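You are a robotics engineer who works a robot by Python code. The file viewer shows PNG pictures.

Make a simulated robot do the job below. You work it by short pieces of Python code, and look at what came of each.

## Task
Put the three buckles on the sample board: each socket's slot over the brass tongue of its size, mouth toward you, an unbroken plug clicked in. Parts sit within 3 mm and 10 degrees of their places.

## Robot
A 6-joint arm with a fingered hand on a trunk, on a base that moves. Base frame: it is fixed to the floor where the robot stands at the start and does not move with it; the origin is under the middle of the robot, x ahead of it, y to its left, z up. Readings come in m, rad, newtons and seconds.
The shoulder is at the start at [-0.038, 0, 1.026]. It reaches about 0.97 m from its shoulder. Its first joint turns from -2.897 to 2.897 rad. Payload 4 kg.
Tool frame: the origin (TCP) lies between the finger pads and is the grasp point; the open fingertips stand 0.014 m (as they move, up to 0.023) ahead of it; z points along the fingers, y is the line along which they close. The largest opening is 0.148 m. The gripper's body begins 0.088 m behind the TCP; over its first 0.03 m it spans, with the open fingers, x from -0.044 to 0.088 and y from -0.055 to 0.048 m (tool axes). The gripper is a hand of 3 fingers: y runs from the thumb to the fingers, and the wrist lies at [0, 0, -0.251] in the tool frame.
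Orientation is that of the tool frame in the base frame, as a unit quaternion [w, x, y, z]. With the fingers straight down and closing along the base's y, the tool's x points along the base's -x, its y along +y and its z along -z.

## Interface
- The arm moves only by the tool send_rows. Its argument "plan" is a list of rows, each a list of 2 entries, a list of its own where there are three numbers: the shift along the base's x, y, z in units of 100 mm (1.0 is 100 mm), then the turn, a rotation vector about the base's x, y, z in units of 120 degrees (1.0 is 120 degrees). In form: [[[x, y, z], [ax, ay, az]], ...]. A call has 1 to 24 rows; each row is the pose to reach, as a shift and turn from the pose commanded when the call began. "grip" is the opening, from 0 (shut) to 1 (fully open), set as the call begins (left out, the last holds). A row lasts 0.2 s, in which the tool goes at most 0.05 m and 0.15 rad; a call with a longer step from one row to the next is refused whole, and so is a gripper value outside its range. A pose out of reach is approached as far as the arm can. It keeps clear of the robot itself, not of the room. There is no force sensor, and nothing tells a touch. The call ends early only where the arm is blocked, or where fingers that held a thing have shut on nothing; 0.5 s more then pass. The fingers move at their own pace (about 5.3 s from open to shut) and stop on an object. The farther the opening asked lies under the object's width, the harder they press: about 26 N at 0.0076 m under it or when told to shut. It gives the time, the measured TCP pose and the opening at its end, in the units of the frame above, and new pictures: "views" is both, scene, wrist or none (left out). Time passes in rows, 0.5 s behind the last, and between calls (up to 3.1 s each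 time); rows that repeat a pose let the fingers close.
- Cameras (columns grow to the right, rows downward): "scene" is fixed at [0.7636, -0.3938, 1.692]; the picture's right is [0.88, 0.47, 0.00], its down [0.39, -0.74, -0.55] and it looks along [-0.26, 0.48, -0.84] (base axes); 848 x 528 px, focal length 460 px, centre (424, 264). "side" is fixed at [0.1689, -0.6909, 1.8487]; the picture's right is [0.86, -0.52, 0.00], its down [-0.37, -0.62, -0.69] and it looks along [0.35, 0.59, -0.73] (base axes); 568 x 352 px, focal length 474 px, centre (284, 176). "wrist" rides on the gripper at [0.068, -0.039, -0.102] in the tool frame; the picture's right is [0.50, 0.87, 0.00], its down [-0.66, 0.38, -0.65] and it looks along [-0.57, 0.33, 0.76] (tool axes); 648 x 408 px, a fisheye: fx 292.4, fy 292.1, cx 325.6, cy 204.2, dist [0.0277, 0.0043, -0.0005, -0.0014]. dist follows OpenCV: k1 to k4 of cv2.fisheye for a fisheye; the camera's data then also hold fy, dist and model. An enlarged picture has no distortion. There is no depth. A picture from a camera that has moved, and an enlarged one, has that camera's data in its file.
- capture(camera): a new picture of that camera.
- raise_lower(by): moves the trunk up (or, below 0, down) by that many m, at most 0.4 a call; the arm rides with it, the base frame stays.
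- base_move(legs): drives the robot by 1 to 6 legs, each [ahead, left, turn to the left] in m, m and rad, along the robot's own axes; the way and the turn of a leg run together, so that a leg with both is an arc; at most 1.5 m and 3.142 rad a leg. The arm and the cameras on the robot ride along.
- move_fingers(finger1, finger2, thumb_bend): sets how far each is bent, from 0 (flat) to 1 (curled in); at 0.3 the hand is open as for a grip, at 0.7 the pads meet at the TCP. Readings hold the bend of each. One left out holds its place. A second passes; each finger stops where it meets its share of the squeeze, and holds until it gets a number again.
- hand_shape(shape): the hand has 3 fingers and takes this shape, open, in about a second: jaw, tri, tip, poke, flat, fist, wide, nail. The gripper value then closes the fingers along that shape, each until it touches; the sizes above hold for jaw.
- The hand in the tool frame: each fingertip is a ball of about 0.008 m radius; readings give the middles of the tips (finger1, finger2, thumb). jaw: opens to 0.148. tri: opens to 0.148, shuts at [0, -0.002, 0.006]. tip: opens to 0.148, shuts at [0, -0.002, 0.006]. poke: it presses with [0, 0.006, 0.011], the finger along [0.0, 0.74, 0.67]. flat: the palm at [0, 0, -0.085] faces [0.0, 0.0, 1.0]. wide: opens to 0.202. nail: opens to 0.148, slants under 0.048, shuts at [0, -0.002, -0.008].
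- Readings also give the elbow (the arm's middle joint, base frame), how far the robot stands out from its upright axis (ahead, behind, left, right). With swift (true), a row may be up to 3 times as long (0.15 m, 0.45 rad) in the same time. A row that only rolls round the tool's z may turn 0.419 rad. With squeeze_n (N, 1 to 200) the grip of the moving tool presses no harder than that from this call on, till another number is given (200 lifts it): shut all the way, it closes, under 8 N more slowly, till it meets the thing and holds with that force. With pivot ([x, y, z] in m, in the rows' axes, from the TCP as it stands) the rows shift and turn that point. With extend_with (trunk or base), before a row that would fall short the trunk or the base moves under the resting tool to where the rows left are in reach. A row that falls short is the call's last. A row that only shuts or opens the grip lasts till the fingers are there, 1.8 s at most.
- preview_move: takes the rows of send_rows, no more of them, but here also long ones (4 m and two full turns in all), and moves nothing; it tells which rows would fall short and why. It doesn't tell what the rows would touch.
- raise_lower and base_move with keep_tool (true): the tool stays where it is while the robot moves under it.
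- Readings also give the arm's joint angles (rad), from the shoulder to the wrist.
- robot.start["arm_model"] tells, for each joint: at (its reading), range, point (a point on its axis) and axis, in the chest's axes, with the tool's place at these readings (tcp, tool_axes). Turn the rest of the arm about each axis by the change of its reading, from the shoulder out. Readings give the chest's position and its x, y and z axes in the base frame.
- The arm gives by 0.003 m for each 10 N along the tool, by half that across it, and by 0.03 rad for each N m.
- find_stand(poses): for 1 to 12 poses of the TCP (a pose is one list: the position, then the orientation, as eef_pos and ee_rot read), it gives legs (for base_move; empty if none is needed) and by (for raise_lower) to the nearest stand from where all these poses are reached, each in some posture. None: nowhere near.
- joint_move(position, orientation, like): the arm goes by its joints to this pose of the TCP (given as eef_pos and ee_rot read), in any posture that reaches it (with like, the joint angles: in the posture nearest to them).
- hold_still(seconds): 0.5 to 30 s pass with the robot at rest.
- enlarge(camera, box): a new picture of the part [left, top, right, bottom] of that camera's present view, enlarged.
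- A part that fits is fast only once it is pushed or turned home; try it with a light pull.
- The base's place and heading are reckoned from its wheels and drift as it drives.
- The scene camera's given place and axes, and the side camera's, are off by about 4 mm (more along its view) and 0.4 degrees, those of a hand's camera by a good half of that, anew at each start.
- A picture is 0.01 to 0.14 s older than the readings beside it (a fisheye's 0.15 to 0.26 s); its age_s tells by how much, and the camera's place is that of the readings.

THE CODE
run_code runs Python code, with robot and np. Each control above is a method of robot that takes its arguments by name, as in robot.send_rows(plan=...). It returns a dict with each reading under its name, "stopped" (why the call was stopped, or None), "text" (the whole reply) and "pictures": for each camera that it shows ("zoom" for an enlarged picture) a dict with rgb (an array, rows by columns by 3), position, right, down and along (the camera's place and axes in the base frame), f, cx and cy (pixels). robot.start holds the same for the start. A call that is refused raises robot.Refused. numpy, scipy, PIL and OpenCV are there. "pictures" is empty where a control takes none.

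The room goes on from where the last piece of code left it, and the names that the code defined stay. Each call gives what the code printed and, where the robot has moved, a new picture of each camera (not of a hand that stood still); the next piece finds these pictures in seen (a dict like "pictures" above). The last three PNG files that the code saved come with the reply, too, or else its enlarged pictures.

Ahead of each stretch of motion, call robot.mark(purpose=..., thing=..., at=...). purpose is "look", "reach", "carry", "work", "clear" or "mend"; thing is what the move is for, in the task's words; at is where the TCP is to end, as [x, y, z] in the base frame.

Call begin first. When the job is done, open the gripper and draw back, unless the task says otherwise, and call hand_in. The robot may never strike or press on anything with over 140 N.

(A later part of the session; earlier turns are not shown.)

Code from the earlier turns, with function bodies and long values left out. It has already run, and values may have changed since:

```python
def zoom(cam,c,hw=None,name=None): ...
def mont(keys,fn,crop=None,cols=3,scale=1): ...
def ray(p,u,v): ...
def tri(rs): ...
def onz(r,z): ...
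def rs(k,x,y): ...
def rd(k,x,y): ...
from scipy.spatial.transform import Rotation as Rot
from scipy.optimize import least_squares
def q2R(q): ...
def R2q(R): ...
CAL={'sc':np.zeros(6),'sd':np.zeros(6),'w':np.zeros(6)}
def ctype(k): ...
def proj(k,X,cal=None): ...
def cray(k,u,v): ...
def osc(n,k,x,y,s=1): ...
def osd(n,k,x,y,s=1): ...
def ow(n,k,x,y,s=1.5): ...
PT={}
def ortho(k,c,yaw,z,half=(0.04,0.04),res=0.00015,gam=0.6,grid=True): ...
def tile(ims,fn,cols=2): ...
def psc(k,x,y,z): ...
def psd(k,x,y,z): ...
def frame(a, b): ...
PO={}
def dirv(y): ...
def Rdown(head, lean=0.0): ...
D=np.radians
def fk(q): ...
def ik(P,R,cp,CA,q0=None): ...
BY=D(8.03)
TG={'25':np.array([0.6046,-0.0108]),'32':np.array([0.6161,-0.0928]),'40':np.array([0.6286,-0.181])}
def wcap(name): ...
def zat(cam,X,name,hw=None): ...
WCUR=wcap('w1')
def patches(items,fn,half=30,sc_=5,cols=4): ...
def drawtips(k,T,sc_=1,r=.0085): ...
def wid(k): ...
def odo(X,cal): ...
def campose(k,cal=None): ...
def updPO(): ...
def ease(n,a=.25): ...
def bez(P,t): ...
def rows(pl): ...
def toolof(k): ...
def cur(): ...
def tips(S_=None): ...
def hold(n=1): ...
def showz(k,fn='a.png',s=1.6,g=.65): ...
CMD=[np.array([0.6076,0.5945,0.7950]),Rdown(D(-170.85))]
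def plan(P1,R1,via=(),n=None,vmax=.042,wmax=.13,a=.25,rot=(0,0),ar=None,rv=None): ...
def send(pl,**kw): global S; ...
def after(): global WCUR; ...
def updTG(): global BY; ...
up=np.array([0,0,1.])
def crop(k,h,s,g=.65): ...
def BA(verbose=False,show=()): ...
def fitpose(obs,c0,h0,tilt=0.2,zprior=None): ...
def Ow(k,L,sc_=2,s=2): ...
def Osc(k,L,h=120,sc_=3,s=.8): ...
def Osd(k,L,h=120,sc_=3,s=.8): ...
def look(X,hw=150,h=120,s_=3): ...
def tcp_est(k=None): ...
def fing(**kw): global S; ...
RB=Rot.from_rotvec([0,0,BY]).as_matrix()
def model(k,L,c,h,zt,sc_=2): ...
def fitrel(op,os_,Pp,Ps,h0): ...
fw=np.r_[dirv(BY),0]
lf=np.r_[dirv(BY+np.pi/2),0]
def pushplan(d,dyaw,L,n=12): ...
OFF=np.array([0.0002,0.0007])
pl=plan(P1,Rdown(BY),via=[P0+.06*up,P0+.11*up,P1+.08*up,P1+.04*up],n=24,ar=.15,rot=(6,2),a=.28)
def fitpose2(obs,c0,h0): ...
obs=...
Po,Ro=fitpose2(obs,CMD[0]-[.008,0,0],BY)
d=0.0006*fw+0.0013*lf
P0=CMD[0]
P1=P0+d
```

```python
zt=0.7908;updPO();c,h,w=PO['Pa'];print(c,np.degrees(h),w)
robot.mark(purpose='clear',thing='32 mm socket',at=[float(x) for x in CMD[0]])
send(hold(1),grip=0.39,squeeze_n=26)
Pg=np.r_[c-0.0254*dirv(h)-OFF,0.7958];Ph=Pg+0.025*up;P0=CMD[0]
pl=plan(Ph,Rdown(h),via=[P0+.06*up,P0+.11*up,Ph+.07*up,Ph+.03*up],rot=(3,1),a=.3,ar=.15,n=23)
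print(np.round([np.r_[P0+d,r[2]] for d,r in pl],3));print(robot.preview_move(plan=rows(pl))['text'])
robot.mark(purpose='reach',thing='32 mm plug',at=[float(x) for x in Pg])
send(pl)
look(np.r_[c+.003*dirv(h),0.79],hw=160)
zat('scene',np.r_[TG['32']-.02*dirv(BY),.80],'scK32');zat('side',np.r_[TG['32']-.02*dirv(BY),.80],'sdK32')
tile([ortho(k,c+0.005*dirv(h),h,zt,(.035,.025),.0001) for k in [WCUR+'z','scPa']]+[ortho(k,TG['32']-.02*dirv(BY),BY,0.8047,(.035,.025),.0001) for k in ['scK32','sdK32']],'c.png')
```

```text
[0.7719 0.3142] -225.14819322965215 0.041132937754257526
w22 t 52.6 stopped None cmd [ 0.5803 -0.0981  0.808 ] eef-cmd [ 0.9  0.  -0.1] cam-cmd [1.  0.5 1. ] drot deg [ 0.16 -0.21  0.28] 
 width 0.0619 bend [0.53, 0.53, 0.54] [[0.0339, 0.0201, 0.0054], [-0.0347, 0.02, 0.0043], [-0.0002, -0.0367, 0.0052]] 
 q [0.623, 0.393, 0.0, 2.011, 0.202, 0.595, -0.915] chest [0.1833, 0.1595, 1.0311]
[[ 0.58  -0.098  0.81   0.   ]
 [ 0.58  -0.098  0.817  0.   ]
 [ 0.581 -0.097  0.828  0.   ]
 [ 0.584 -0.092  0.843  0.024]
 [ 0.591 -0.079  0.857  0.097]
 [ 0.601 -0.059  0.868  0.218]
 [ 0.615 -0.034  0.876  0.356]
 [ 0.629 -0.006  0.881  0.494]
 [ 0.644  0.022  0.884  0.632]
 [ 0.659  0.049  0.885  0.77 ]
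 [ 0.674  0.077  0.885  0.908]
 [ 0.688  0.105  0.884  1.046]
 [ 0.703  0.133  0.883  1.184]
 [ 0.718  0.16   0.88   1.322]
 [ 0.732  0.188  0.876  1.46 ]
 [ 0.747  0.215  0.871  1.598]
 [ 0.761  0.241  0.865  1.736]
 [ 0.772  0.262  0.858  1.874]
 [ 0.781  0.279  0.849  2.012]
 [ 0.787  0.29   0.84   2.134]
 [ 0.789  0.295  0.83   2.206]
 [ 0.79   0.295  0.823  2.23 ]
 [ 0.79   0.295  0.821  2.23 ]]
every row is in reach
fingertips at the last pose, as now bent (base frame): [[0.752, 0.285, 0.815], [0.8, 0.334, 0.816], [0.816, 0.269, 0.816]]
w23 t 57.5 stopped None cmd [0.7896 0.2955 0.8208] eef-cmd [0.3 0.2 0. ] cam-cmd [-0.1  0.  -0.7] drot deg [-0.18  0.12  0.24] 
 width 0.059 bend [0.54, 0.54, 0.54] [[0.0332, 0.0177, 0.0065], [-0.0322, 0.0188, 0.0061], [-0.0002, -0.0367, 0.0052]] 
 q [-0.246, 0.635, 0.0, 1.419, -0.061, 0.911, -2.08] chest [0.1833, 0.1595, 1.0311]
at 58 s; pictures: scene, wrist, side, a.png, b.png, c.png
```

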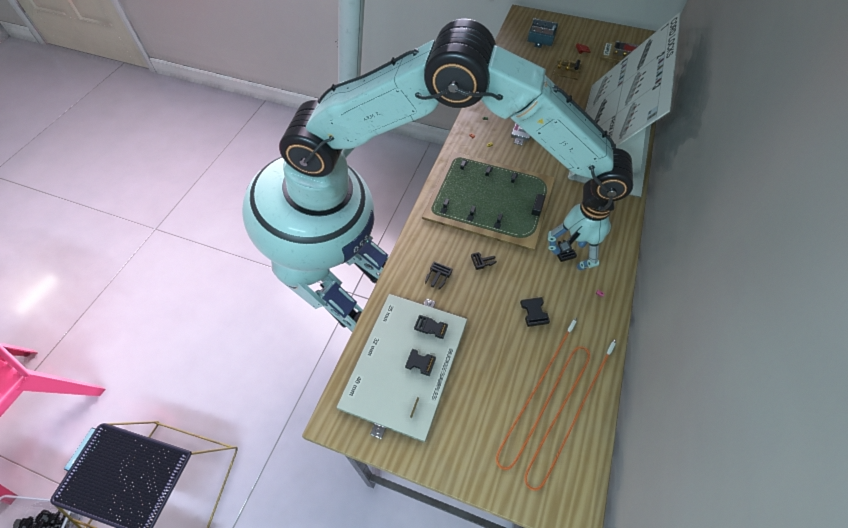

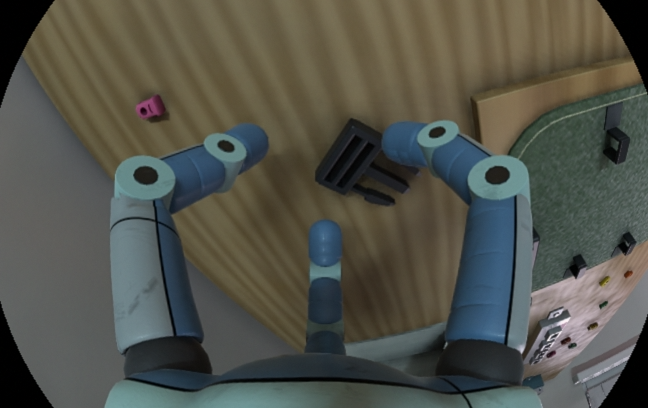

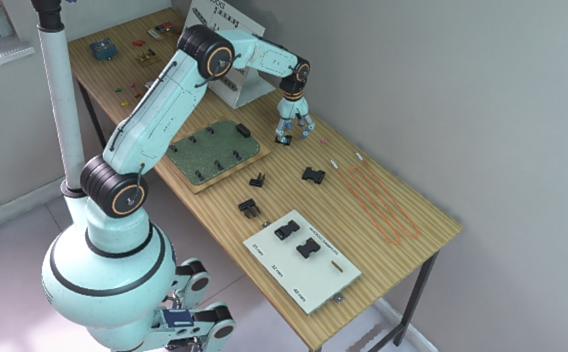

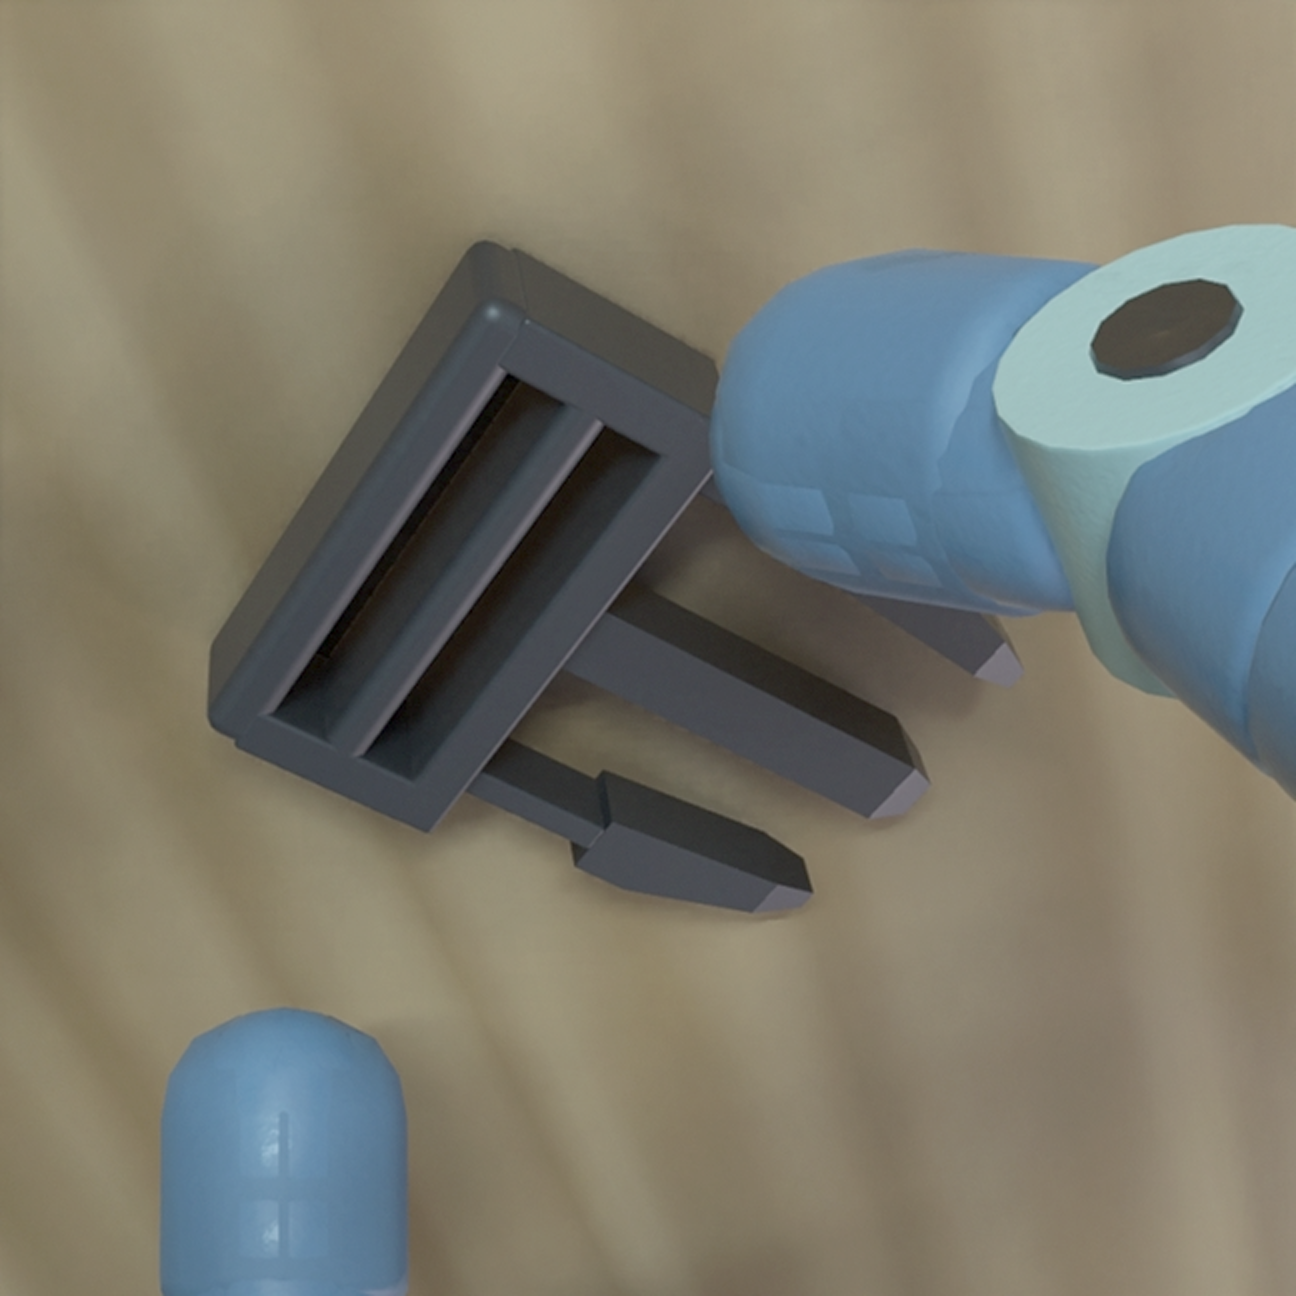

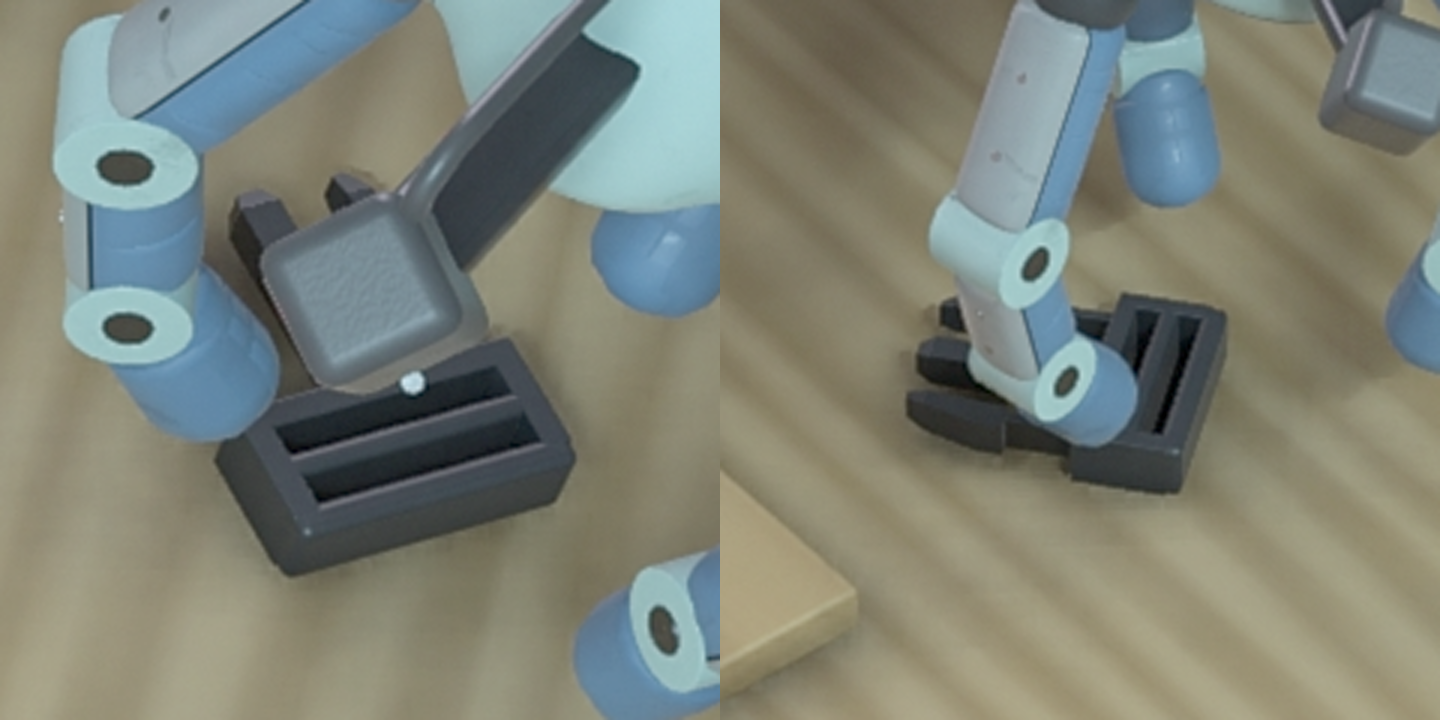

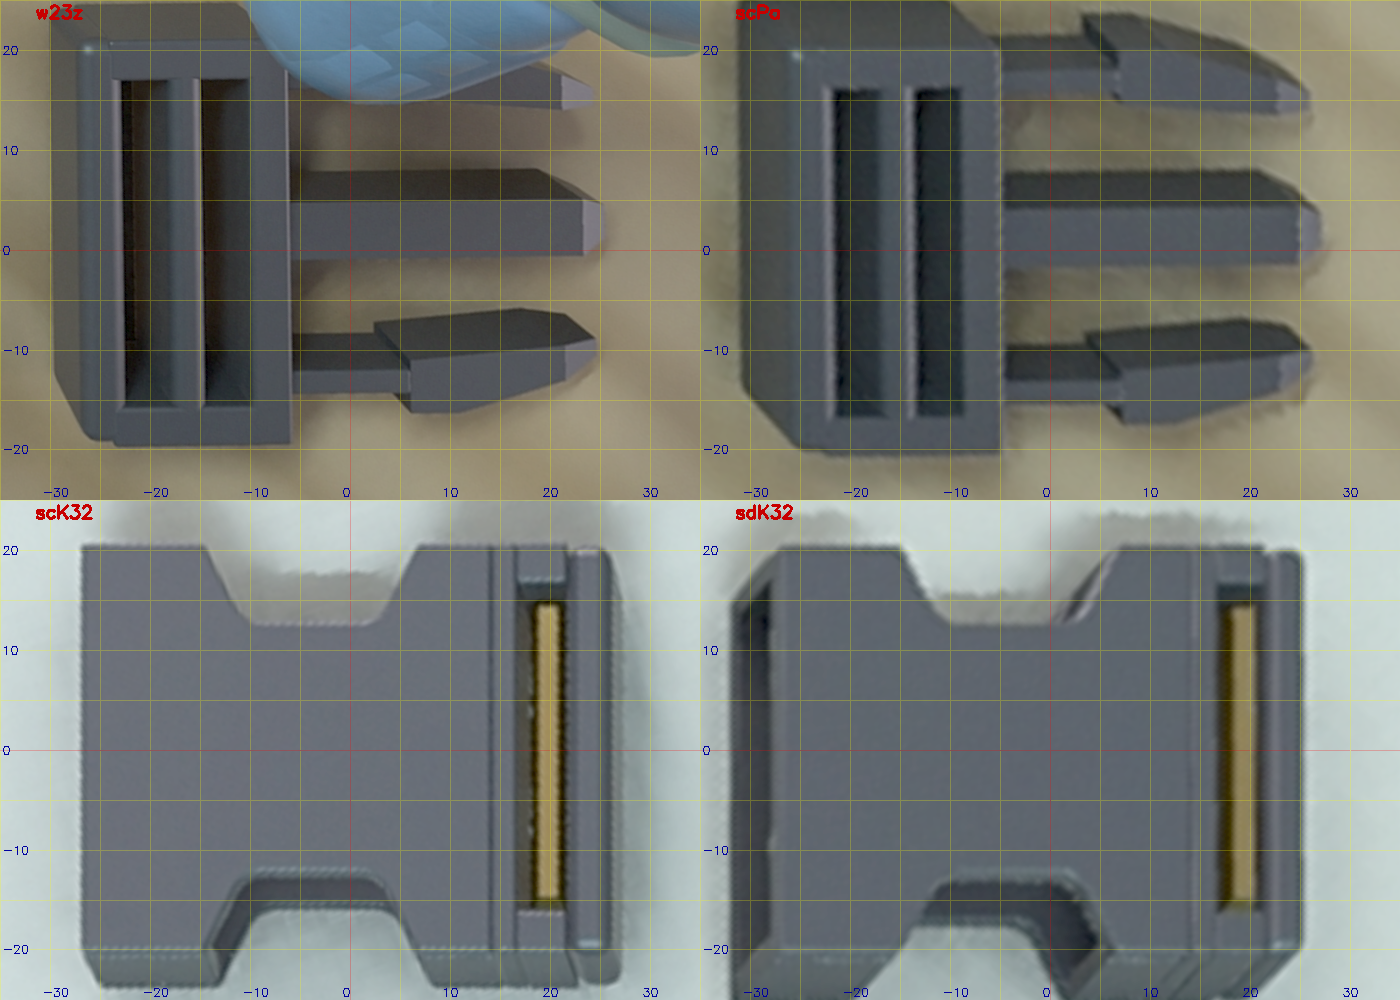

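```python
cw=c-0.0011*dirv(h)+0.0008*dirv(h+np.pi/2)
MP32=model('w23z',[(430,832,0),(664,458,0),(415,782,0),(525,320,0),(233,742,0),(869,818,-2),(577,866,-2),(973,676,-2)],cw,h+D(.7),zt);print(np.round(MP32,1))
Pg=np.r_[c-0.0261*dirv(h)+0.0003*dirv(h+np.pi/2),0.7956]
send(plan(Pg,Rdown(h+D(.4)),n=5,a=.4))
fing(finger1=0.66,finger2=0.66,thumb_bend=0.715)
look(np.r_[c+.003*dirv(h),0.79],hw=170)
```

```text
[[ -0.  -20.    0. ]
 [ -3.6  16.3   0. ]
 [ -3.7 -16.3   0. ]
 [-17.7  20.1   0. ]
 [-17.9 -20.    0. ]
 [ 30.8  -2.7  -2. ]
 [ 13.3 -18.4  -2. ]
 [ 28.8  12.   -2. ]]
w24 t 58.8 stopped None cmd [0.7901 0.2954 0.7956] eef-cmd [0.7 0.6 0.1] cam-cmd [-1.  -0.5  0.3] drot deg [-0.14  0.12  0.2 ] 
 width 0.059 bend [0.54, 0.54, 0.54] [[0.0332, 0.0177, 0.0065], [-0.0322, 0.0188, 0.0061], [-0.0002, -0.0367, 0.0052]] 
 q [-0.243, 0.674, 0.0, 1.424, -0.063, 0.864, -2.087] chest [0.1833, 0.1594, 1.0311]
w25 t 60.0 stopped None cmd [0.7901 0.2954 0.7956] eef-cmd [-0.5  1.5  3.4] cam-cmd [0.2 0.7 3.9] drot deg [ 0.29 -0.23  0.14] 
 width 0.0136 bend [0.59, 0.56, 0.7] [[0.0235, 0.0094, 0.0096], [-0.0282, 0.0153, 0.01], [-0.0009, -0.0057, 0.0065]] 
 q [-0.243, 0.667, 0.0, 1.429, -0.054, 0.86, -2.094] chest [0.1828, 0.1593, 1.031]
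at 60 s; pictures: scene, wrist, side, a.png, b.png
```

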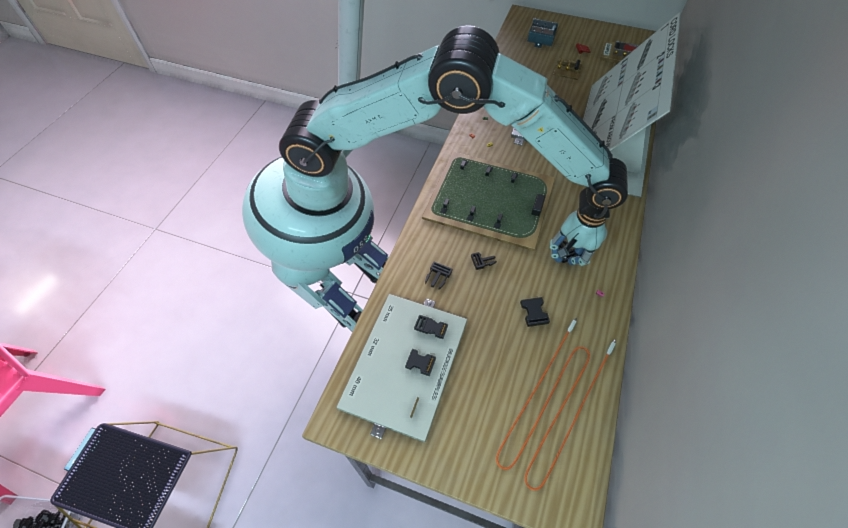

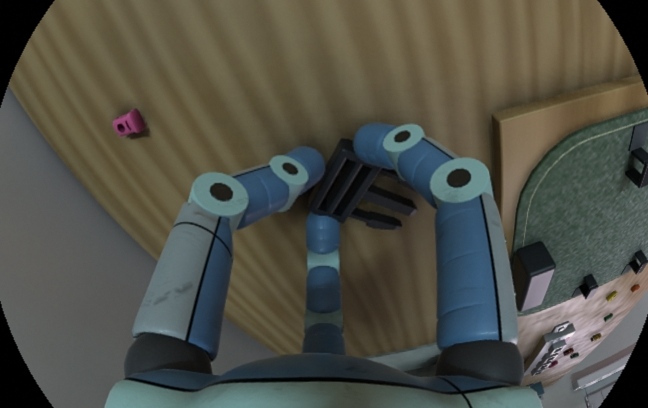

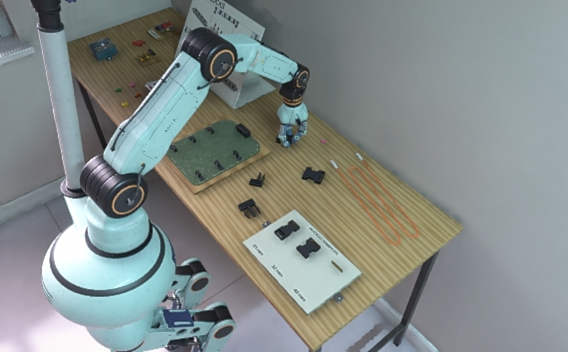

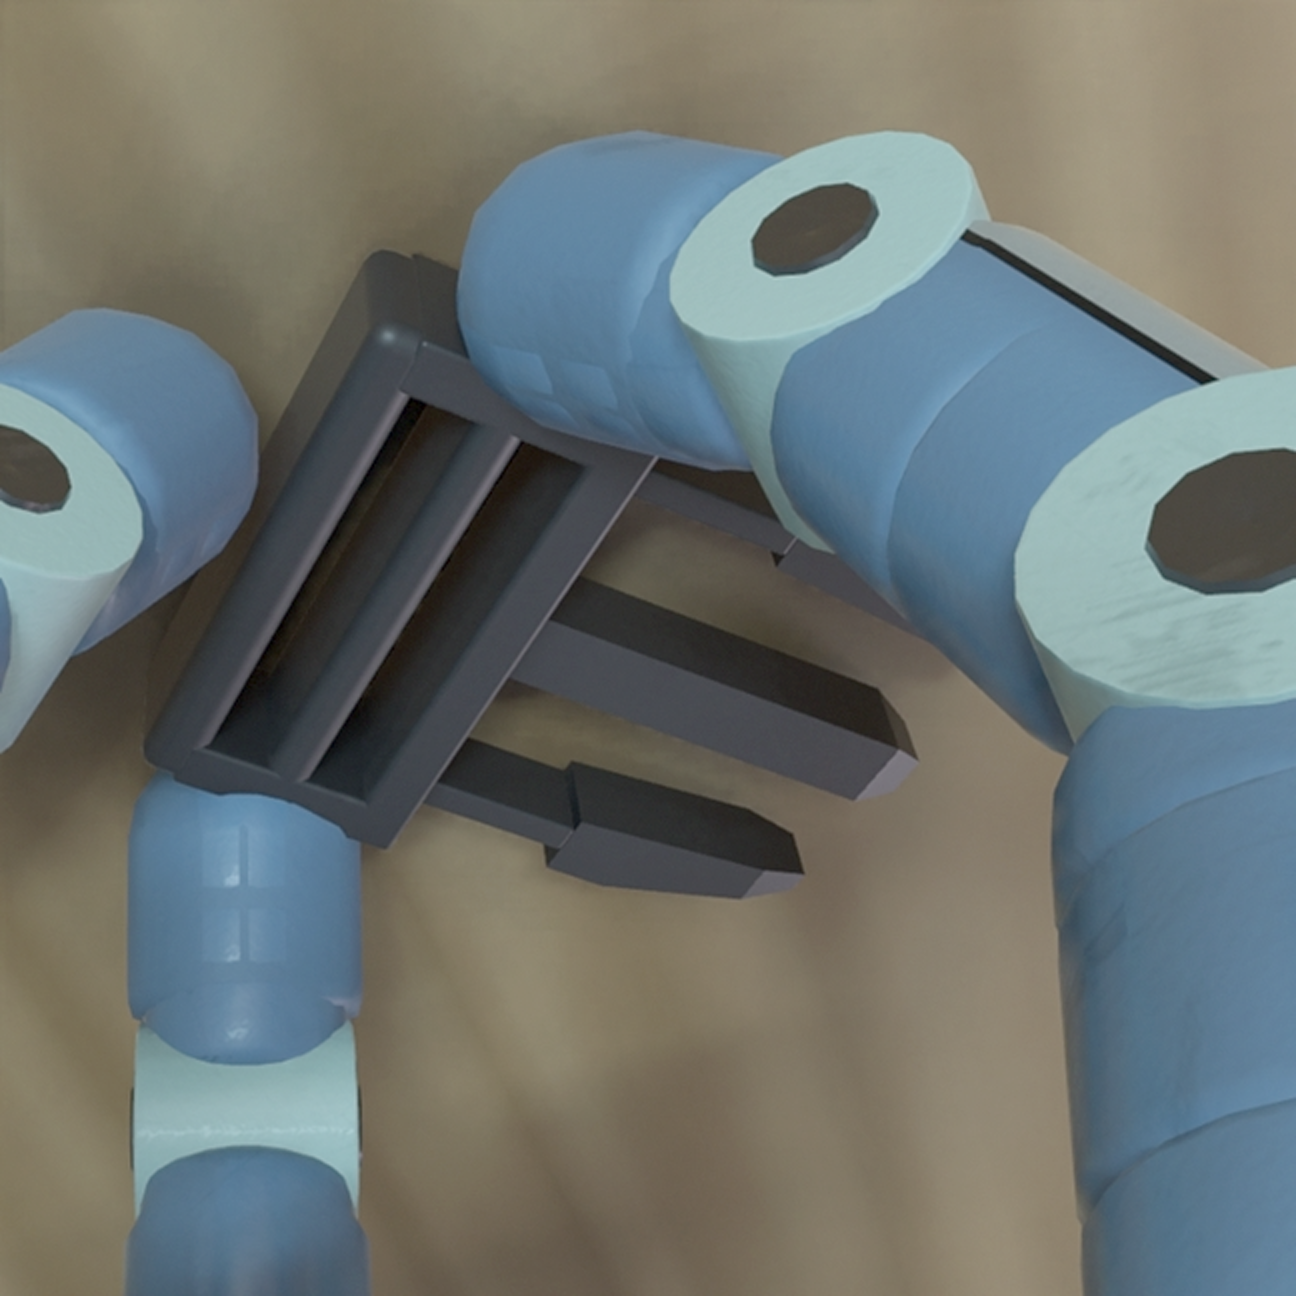

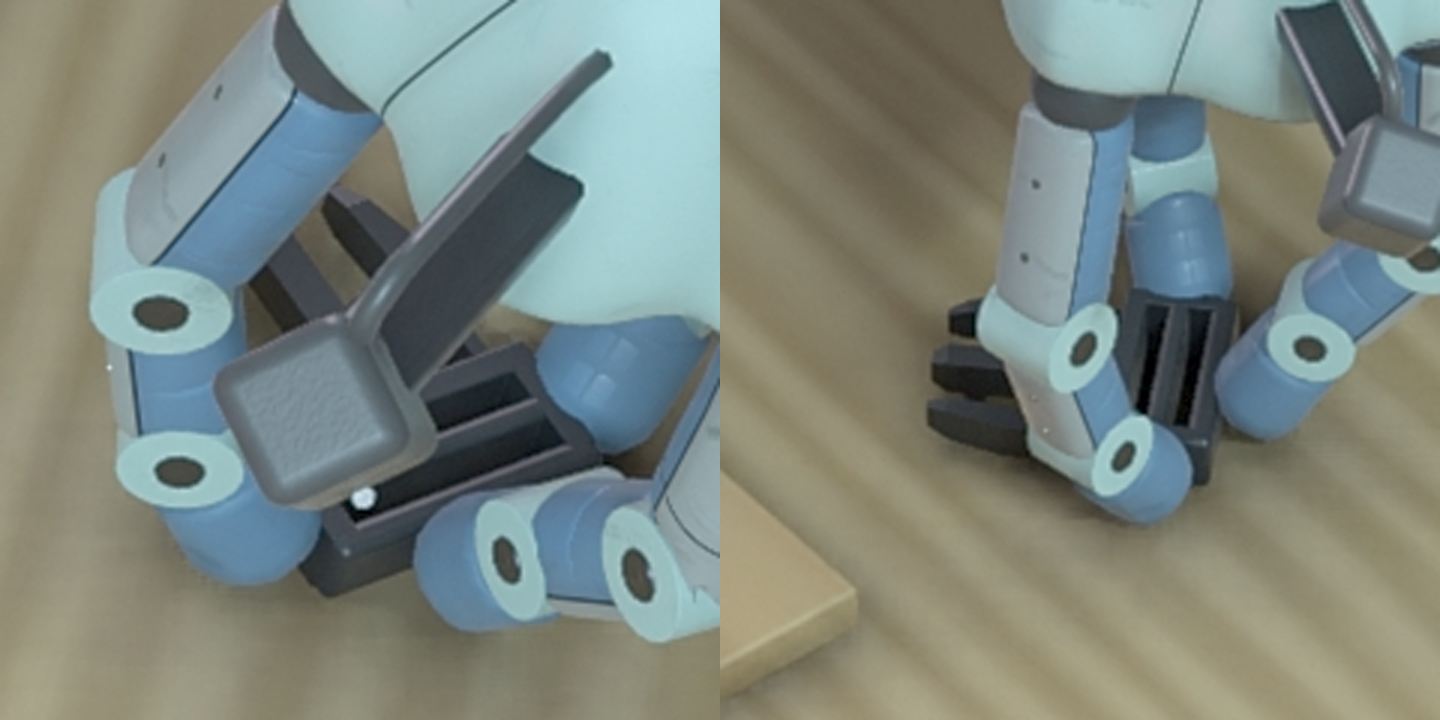

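```python
M32=TG['32']-0.0468*dirv(BY)+0.0002*dirv(BY+np.pi/2)
robot.mark(purpose='carry',thing='32 mm plug',at=[float(x) for x in np.r_[M32-0.062*dirv(BY),0.815]])
send(plan(CMD[0]+0.03*up,CMD[1],n=5,a=.4))
look(CMD[0]+np.r_[0.027*dirv(h),-0.008],hw=170)
```

```text
w26 t 61.4 stopped None cmd [0.7901 0.2954 0.8256] eef-cmd [-0.5  0.6  1.3] cam-cmd [-0.6 -0.2  1.8] drot deg [-0.16 -0.11  0.17] 
 width 0.0137 bend [0.59, 0.56, 0.7] [[0.024, 0.0119, 0.0102], [-0.0282, 0.0153, 0.01], [0.0005, -0.0042, 0.0071]] 
 q [-0.246, 0.623, 0.0, 1.422, -0.061, 0.915, -2.089] chest [0.1833, 0.1594, 1.0311]
at 61 s; pictures: scene, wrist, side, a.png, b.png
```

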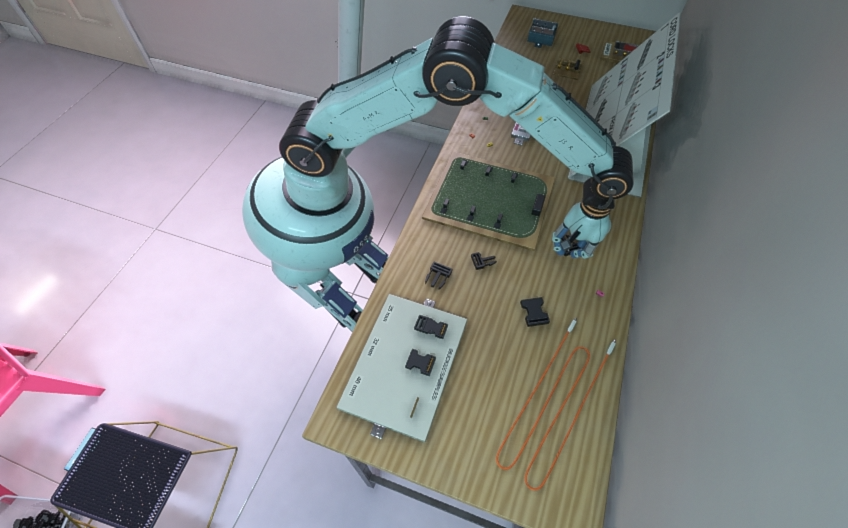

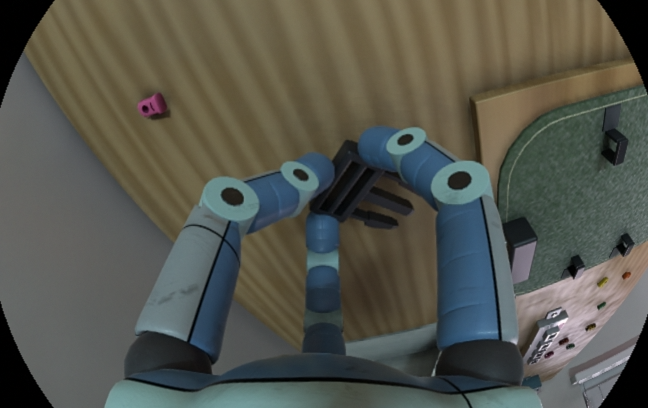

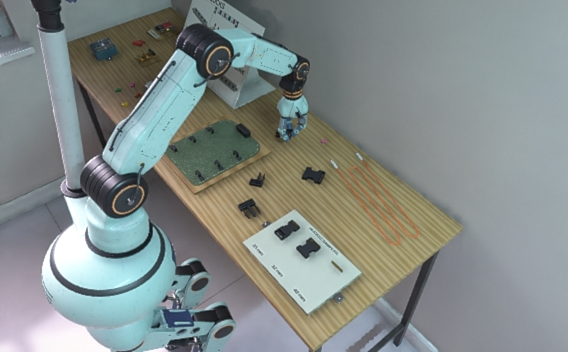

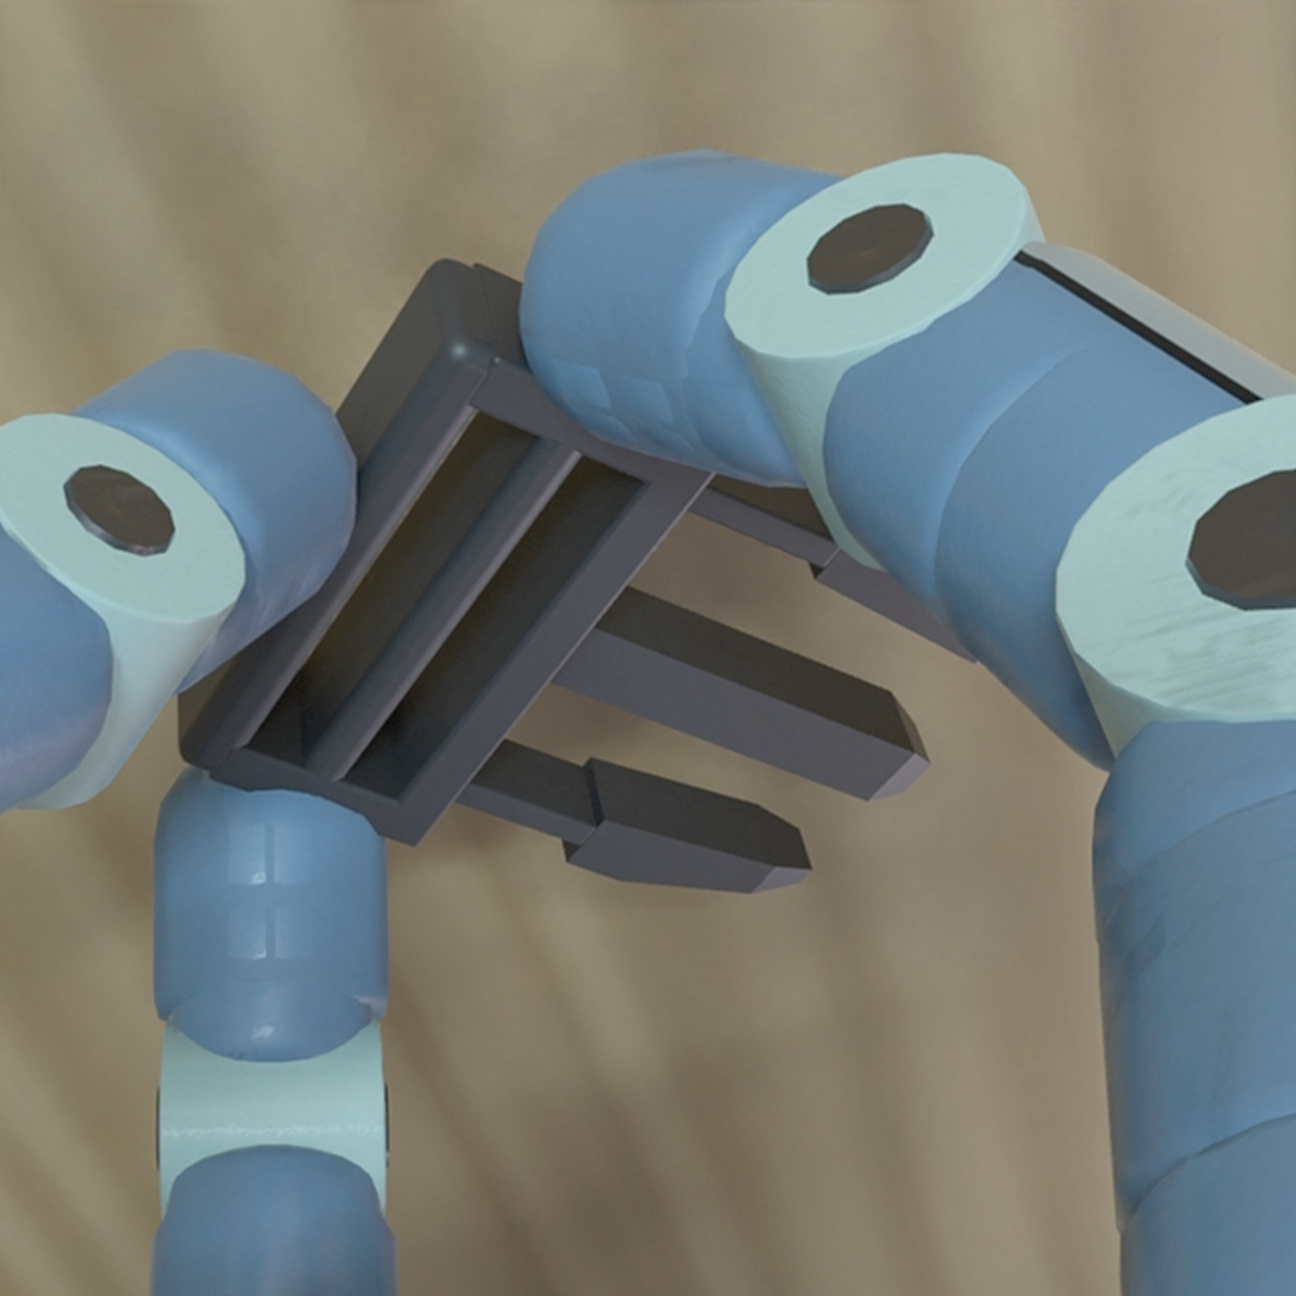

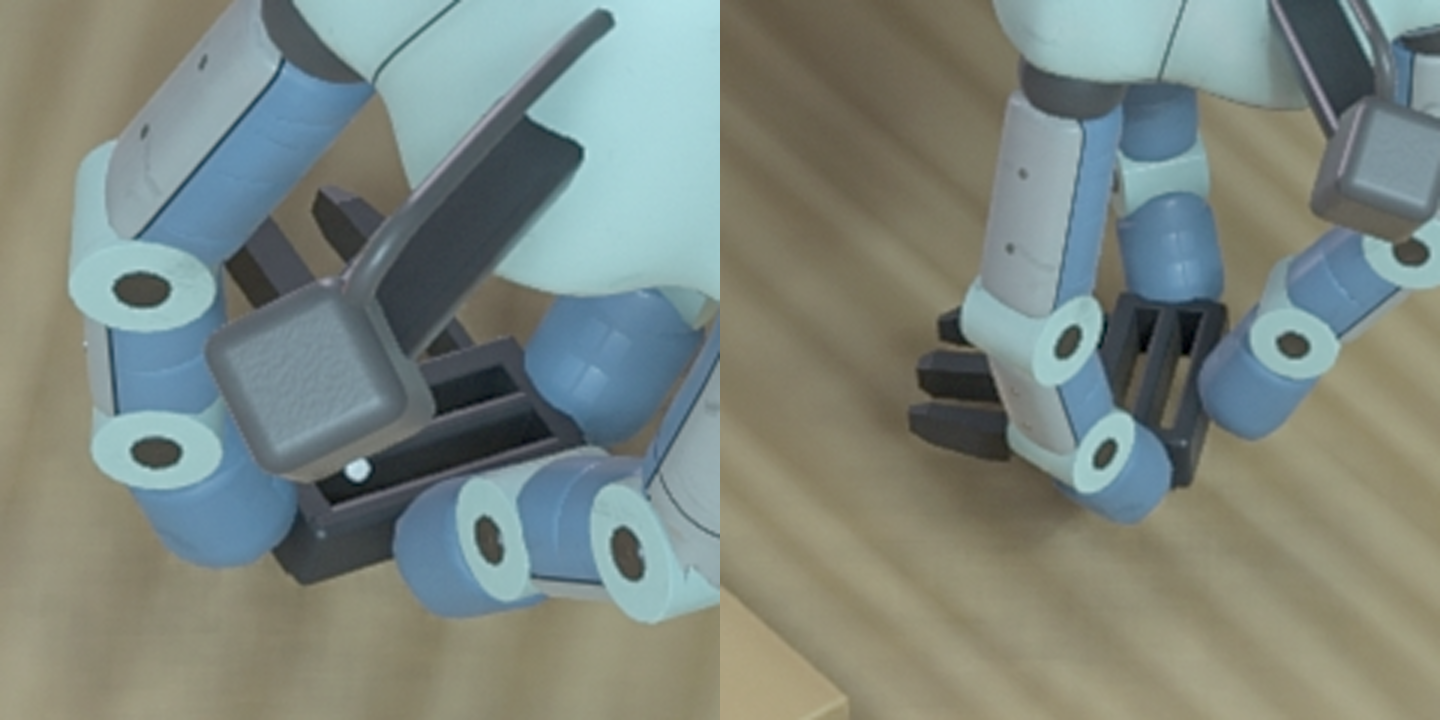

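```python
obs=Ow('w26z',zip(MP32,[(414,846),(648,482),(402,801),(495,357),(207,776),(866,800),(567,861),(974,661)]),s=1)
Po,Ro=fitpose(obs,np.r_[c,0.818],h)
P,R=tcp_est();pin=R.T@(Po-P);Rin=R.T@Ro;print('in tool',pin*1e3,np.degrees(Rot.from_matrix(Rdown(0)@Rin).as_euler('ZYX')))
obs=Ow('w25z',zip(MP32[:7],[(386,849),(588,466),(368,803),(421,342),(171,780),(853,800),(549,866)]),s=1)
P_,R_=fitpose(obs,np.r_[c,0.79],h)
print('tips in plug frame',(tips()-Po)@Ro*1e3)
```

```text
pose [0.7747 0.3124 0.8205] yaw,pitch,roll [-222.3204    4.3922    0.4913] sd [0.0001 0.0003 0.0004 0.0026 0.0049 0.0055] 
 res [ 1.1 -0.3 -0.  -0.2 -1.8 -0.1  0.4  0.2 -0.2  0.   0.6 -0.5  0.7  0.5
 -0.7  0.4  0.4  0. ]
in tool [-1.7996 22.6478  6.877 ] [2.2525 4.201  0.4467]
pose [0.7761 0.3117 0.7938] yaw,pitch,roll [-218.6837    0.3158   -0.6707] sd [0.0001 0.0004 0.0005 0.0027 0.006  0.0071] 
 res [ 1.1  0.3  0.1  0.3 -1.  -0.  -0.  -0.  -0.  -0.6  0.  -0.6 -0.2  0.7
  0.  -0.1]
tips in plug frame [[ -9.4559  26.1699  -4.2307]
 [ -8.1285 -26.1195  -3.5249]
 [-26.6485   3.3359  -2.2071]]
at 61 s; pictures: none, as the robot has not moved
```

```python
R1=RB@Rin.T;P1=np.r_[M32-0.038*dirv(BY)-OFF,0.8047+0.0025]-R1@pin;P0=CMD[0];print(P1)
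pl=plan(P1,R1,via=[P0+.06*up,P1+.09*up-.01*fw,P1+.035*up-.012*fw],rot=(1,3),a=.3,ar=.15,n=23)
print(np.round([np.r_[P0+d,r[2]] for d,r in pl],3));print(robot.preview_move(plan=rows(pl))['text'])
send(pl)
look(np.r_[M32-0.015*dirv(BY),0.803],hw=190)
```

```text
[ 0.51   -0.1059  0.8124]
[[ 0.79   0.295  0.828 -0.   ]
 [ 0.788  0.292  0.834 -0.025]
 [ 0.782  0.285  0.841 -0.098]
 [ 0.773  0.272  0.848 -0.221]
 [ 0.761  0.255  0.854 -0.361]
 [ 0.746  0.235  0.86  -0.502]
 [ 0.728  0.21   0.865 -0.642]
 [ 0.709  0.183  0.869 -0.782]
 [ 0.69   0.156  0.872 -0.922]
 [ 0.671  0.13   0.874 -1.062]
 [ 0.651  0.103  0.875 -1.202]
 [ 0.632  0.076  0.876 -1.343]
 [ 0.613  0.049  0.876 -1.483]
 [ 0.594  0.022  0.874 -1.623]
 [ 0.574 -0.004  0.872 -1.763]
 [ 0.555 -0.031  0.868 -1.903]
 [ 0.538 -0.056  0.862 -2.043]
 [ 0.524 -0.077  0.855 -2.166]
 [ 0.513 -0.093  0.845 -2.24 ]
 [ 0.508 -0.103  0.833 -2.265]
 [ 0.508 -0.106  0.822 -2.265]
 [ 0.509 -0.106  0.815 -2.265]
 [ 0.51  -0.106  0.812 -2.265]]
every row is in reach
fingertips at the last pose, as now bent (base frame): [[0.52, -0.081, 0.803], [0.528, -0.132, 0.804], [0.506, -0.106, 0.805]]
w27 t 66.4 stopped None cmd [ 0.51   -0.1059  0.8124] eef-cmd [0.8 0.  0.7] cam-cmd [ 0.  -0.9 -0.6] drot deg [ 0.18 -0.02  0.29] 
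 width 0.0137 bend [0.59, 0.56, 0.7] [[0.024, 0.0119, 0.0102], [-0.0293, 0.0129, 0.0103], [0.0005, -0.0042, 0.0071]] 
 q [0.778, 0.297, 0.0, 2.224, 0.421, 0.471, -1.244] chest [0.1833, 0.1595, 1.0311]
at 66 s; pictures: scene, wrist, side, a.png, b.png
```

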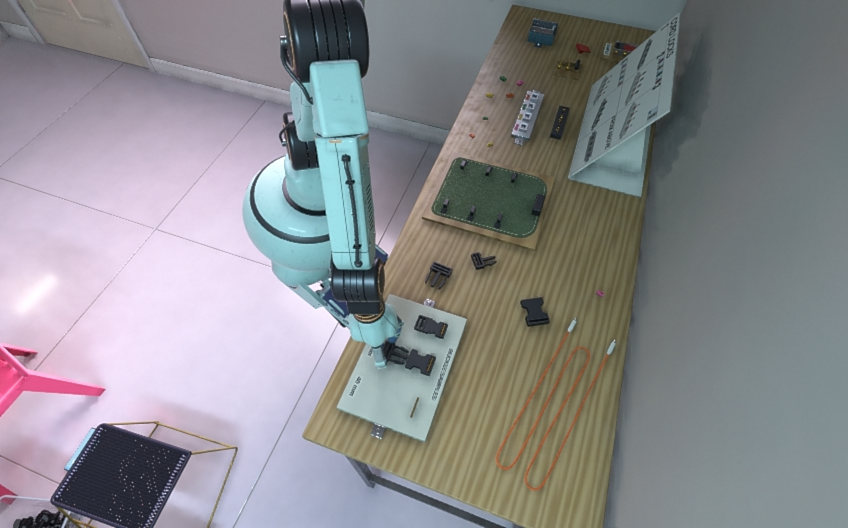

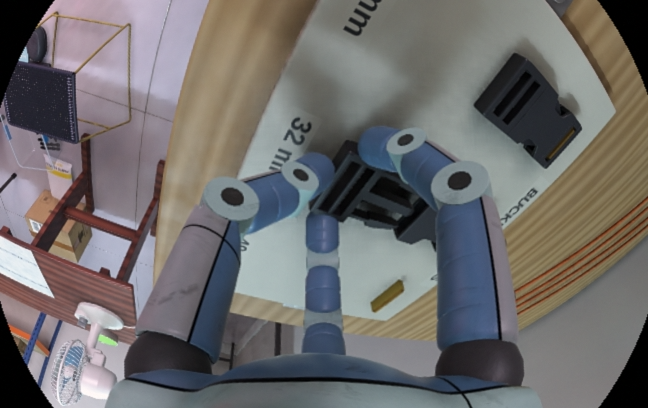

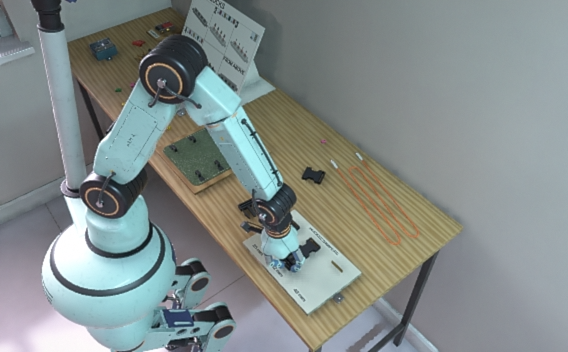

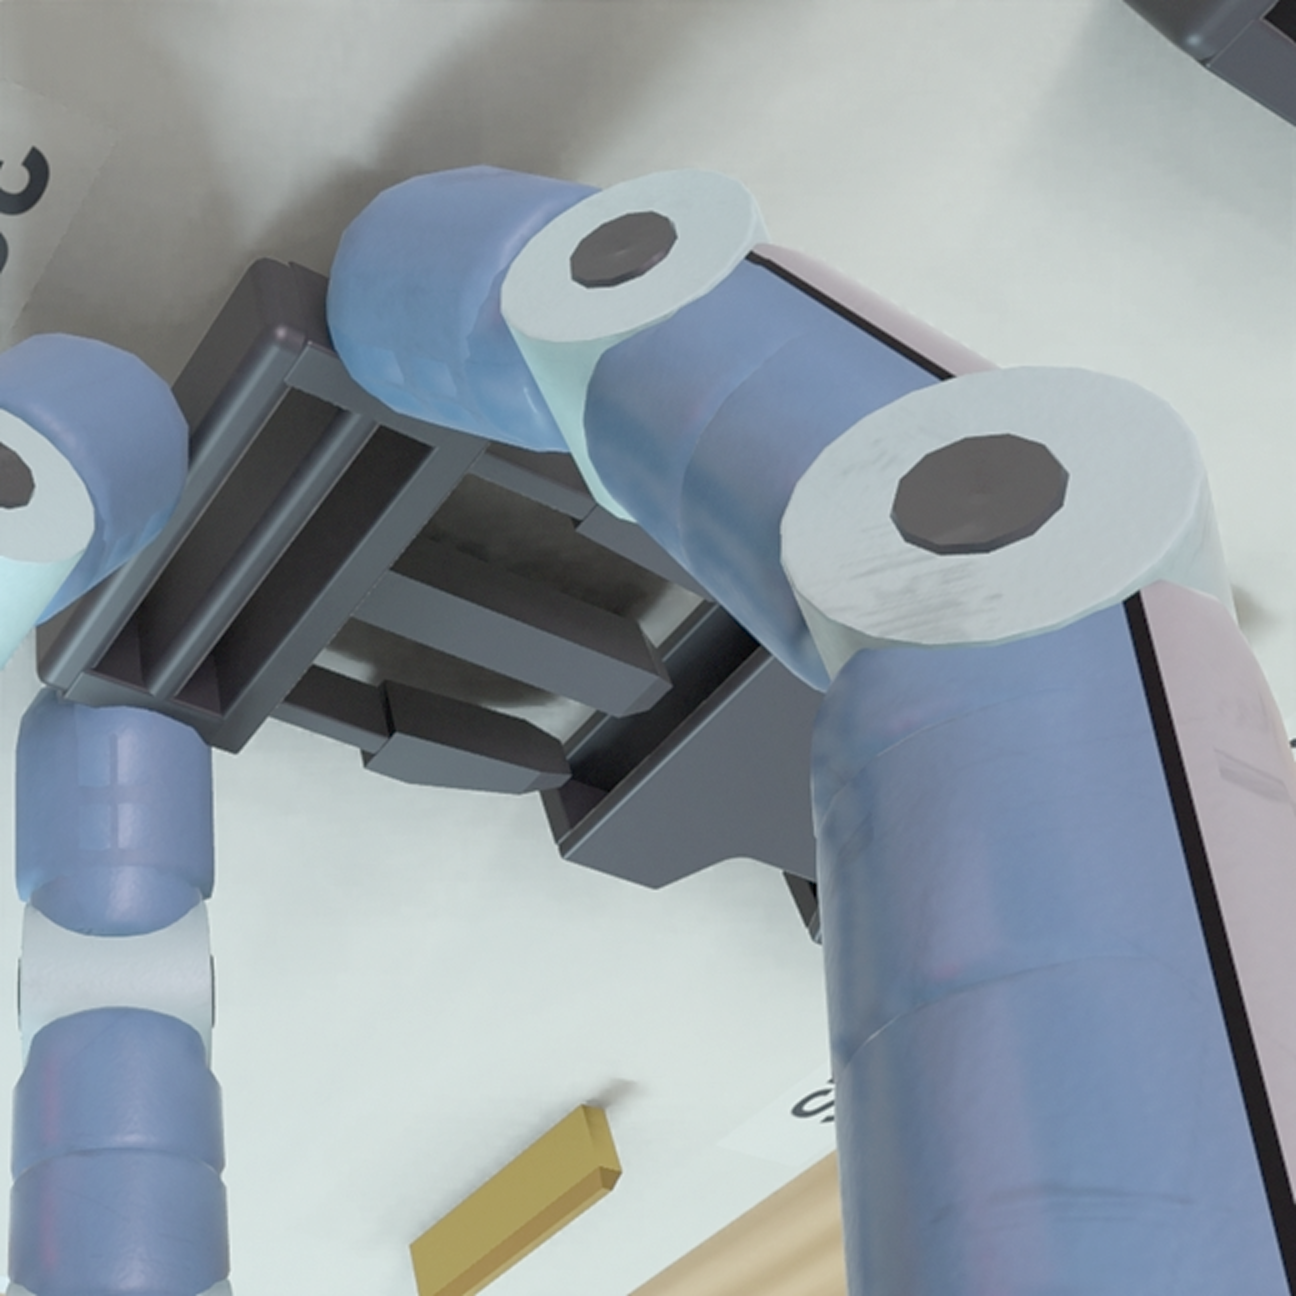

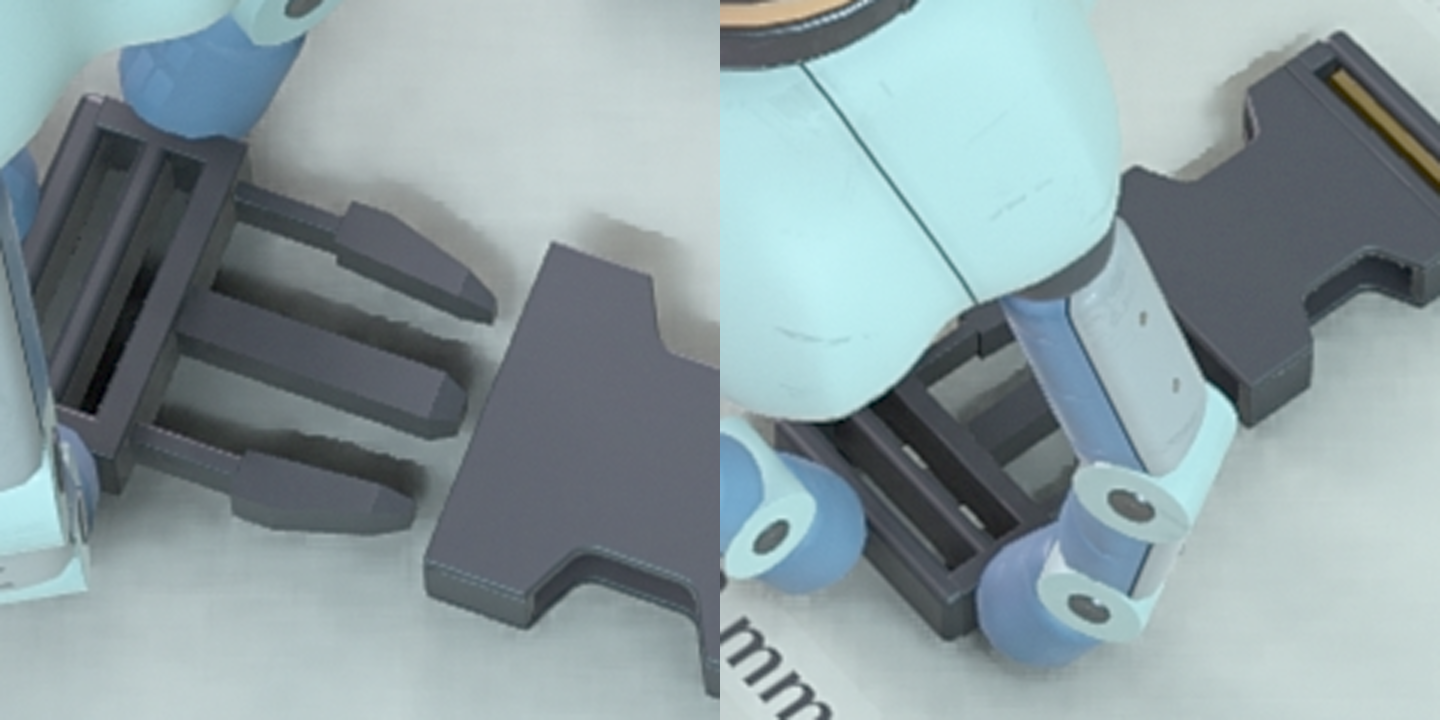

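```python
op=Ow('w27z',zip(MP32[:7],[(236,753),(436,446),(225,717),(306,340),(61,697),(617,717),(365,768)]),s=1)
op+=Osc('scH27',[((0,20.1,0),(248,143)),((0,-20.1,0),(117,456)),((-3.6,16.3,0),(206,162)),((-3.6,-16.3,0),(99,417)),((13.3,-18.4,-2),(231,493)),((13.3,18.4,-2),(353,201)),((30.8,-2.8,-2),(428,417))])
op+=Osd('sdH27',[((-3.6,-16.3,0),(1039,517))])
os_=Ow('w27z',[((0,-20.2,0),(562,857)),((12.1,-20.2,0),(657,889))],s=1)
os_+=Osc('scH27',[((0,20.2,0),(553,241)),((0,-20.2,0),(424,559)),((12.1,20.2,0),(652,275)),((0,-20.2,-10.9),(424,594))])
os_+=Osd('sdH27',[((33.6,20.2,0),(1248,87)),((12.1,20.2,0),(1134,166)),((0,-20.2,0),(1251,384)),((0,-20.2,-10.9),(1250,428))])
Pp,Rp,Ps,Rs=fitrel(op,os_,np.r_[M32-.038*dirv(BY),.806],np.r_[M32,.804],BY)
print('tip',Rs.T@(Pp+Rp@[.0335,0,0]-Ps)*1e3)
```

```text
plug [ 0.5348 -0.106   0.806 ] [7.8572 0.1769 0.1137] socket [ 0.5711 -0.1001  0.8057] 7.565017710607781 w [ 0.0015  0.0002 -0.0005  0.0015  0.0012  0.0027] 
rel [-36.7013  -0.9977   0.2687] 
res [ 0.7  0.9 -0.5  0.4 -1.1 -0.1  0.5  0.7 -0.3 -0.6  0.8 -0.8  0.5  0.3
  0.3  1.1 -0.1  1.1  0.6  1.2  0.4  0.5  0.8 -1.3 -0.6  0.5 -0.2 -0.4
 -5.   0.1 -0.1 -0.6 -0.2 -0.5 -1.   0.1 -0.8  0.  -1.   0.1  0.6 -0.1
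  0.   0.2  1.7 -1.8  0.7 -0.3  0.2 -1.1  1.5  0.2 -0.5  0.5  0.4  0.9]
tip [-3.2019 -0.8268  0.1652]
at 66 s; pictures: none, as the robot has not moved
```

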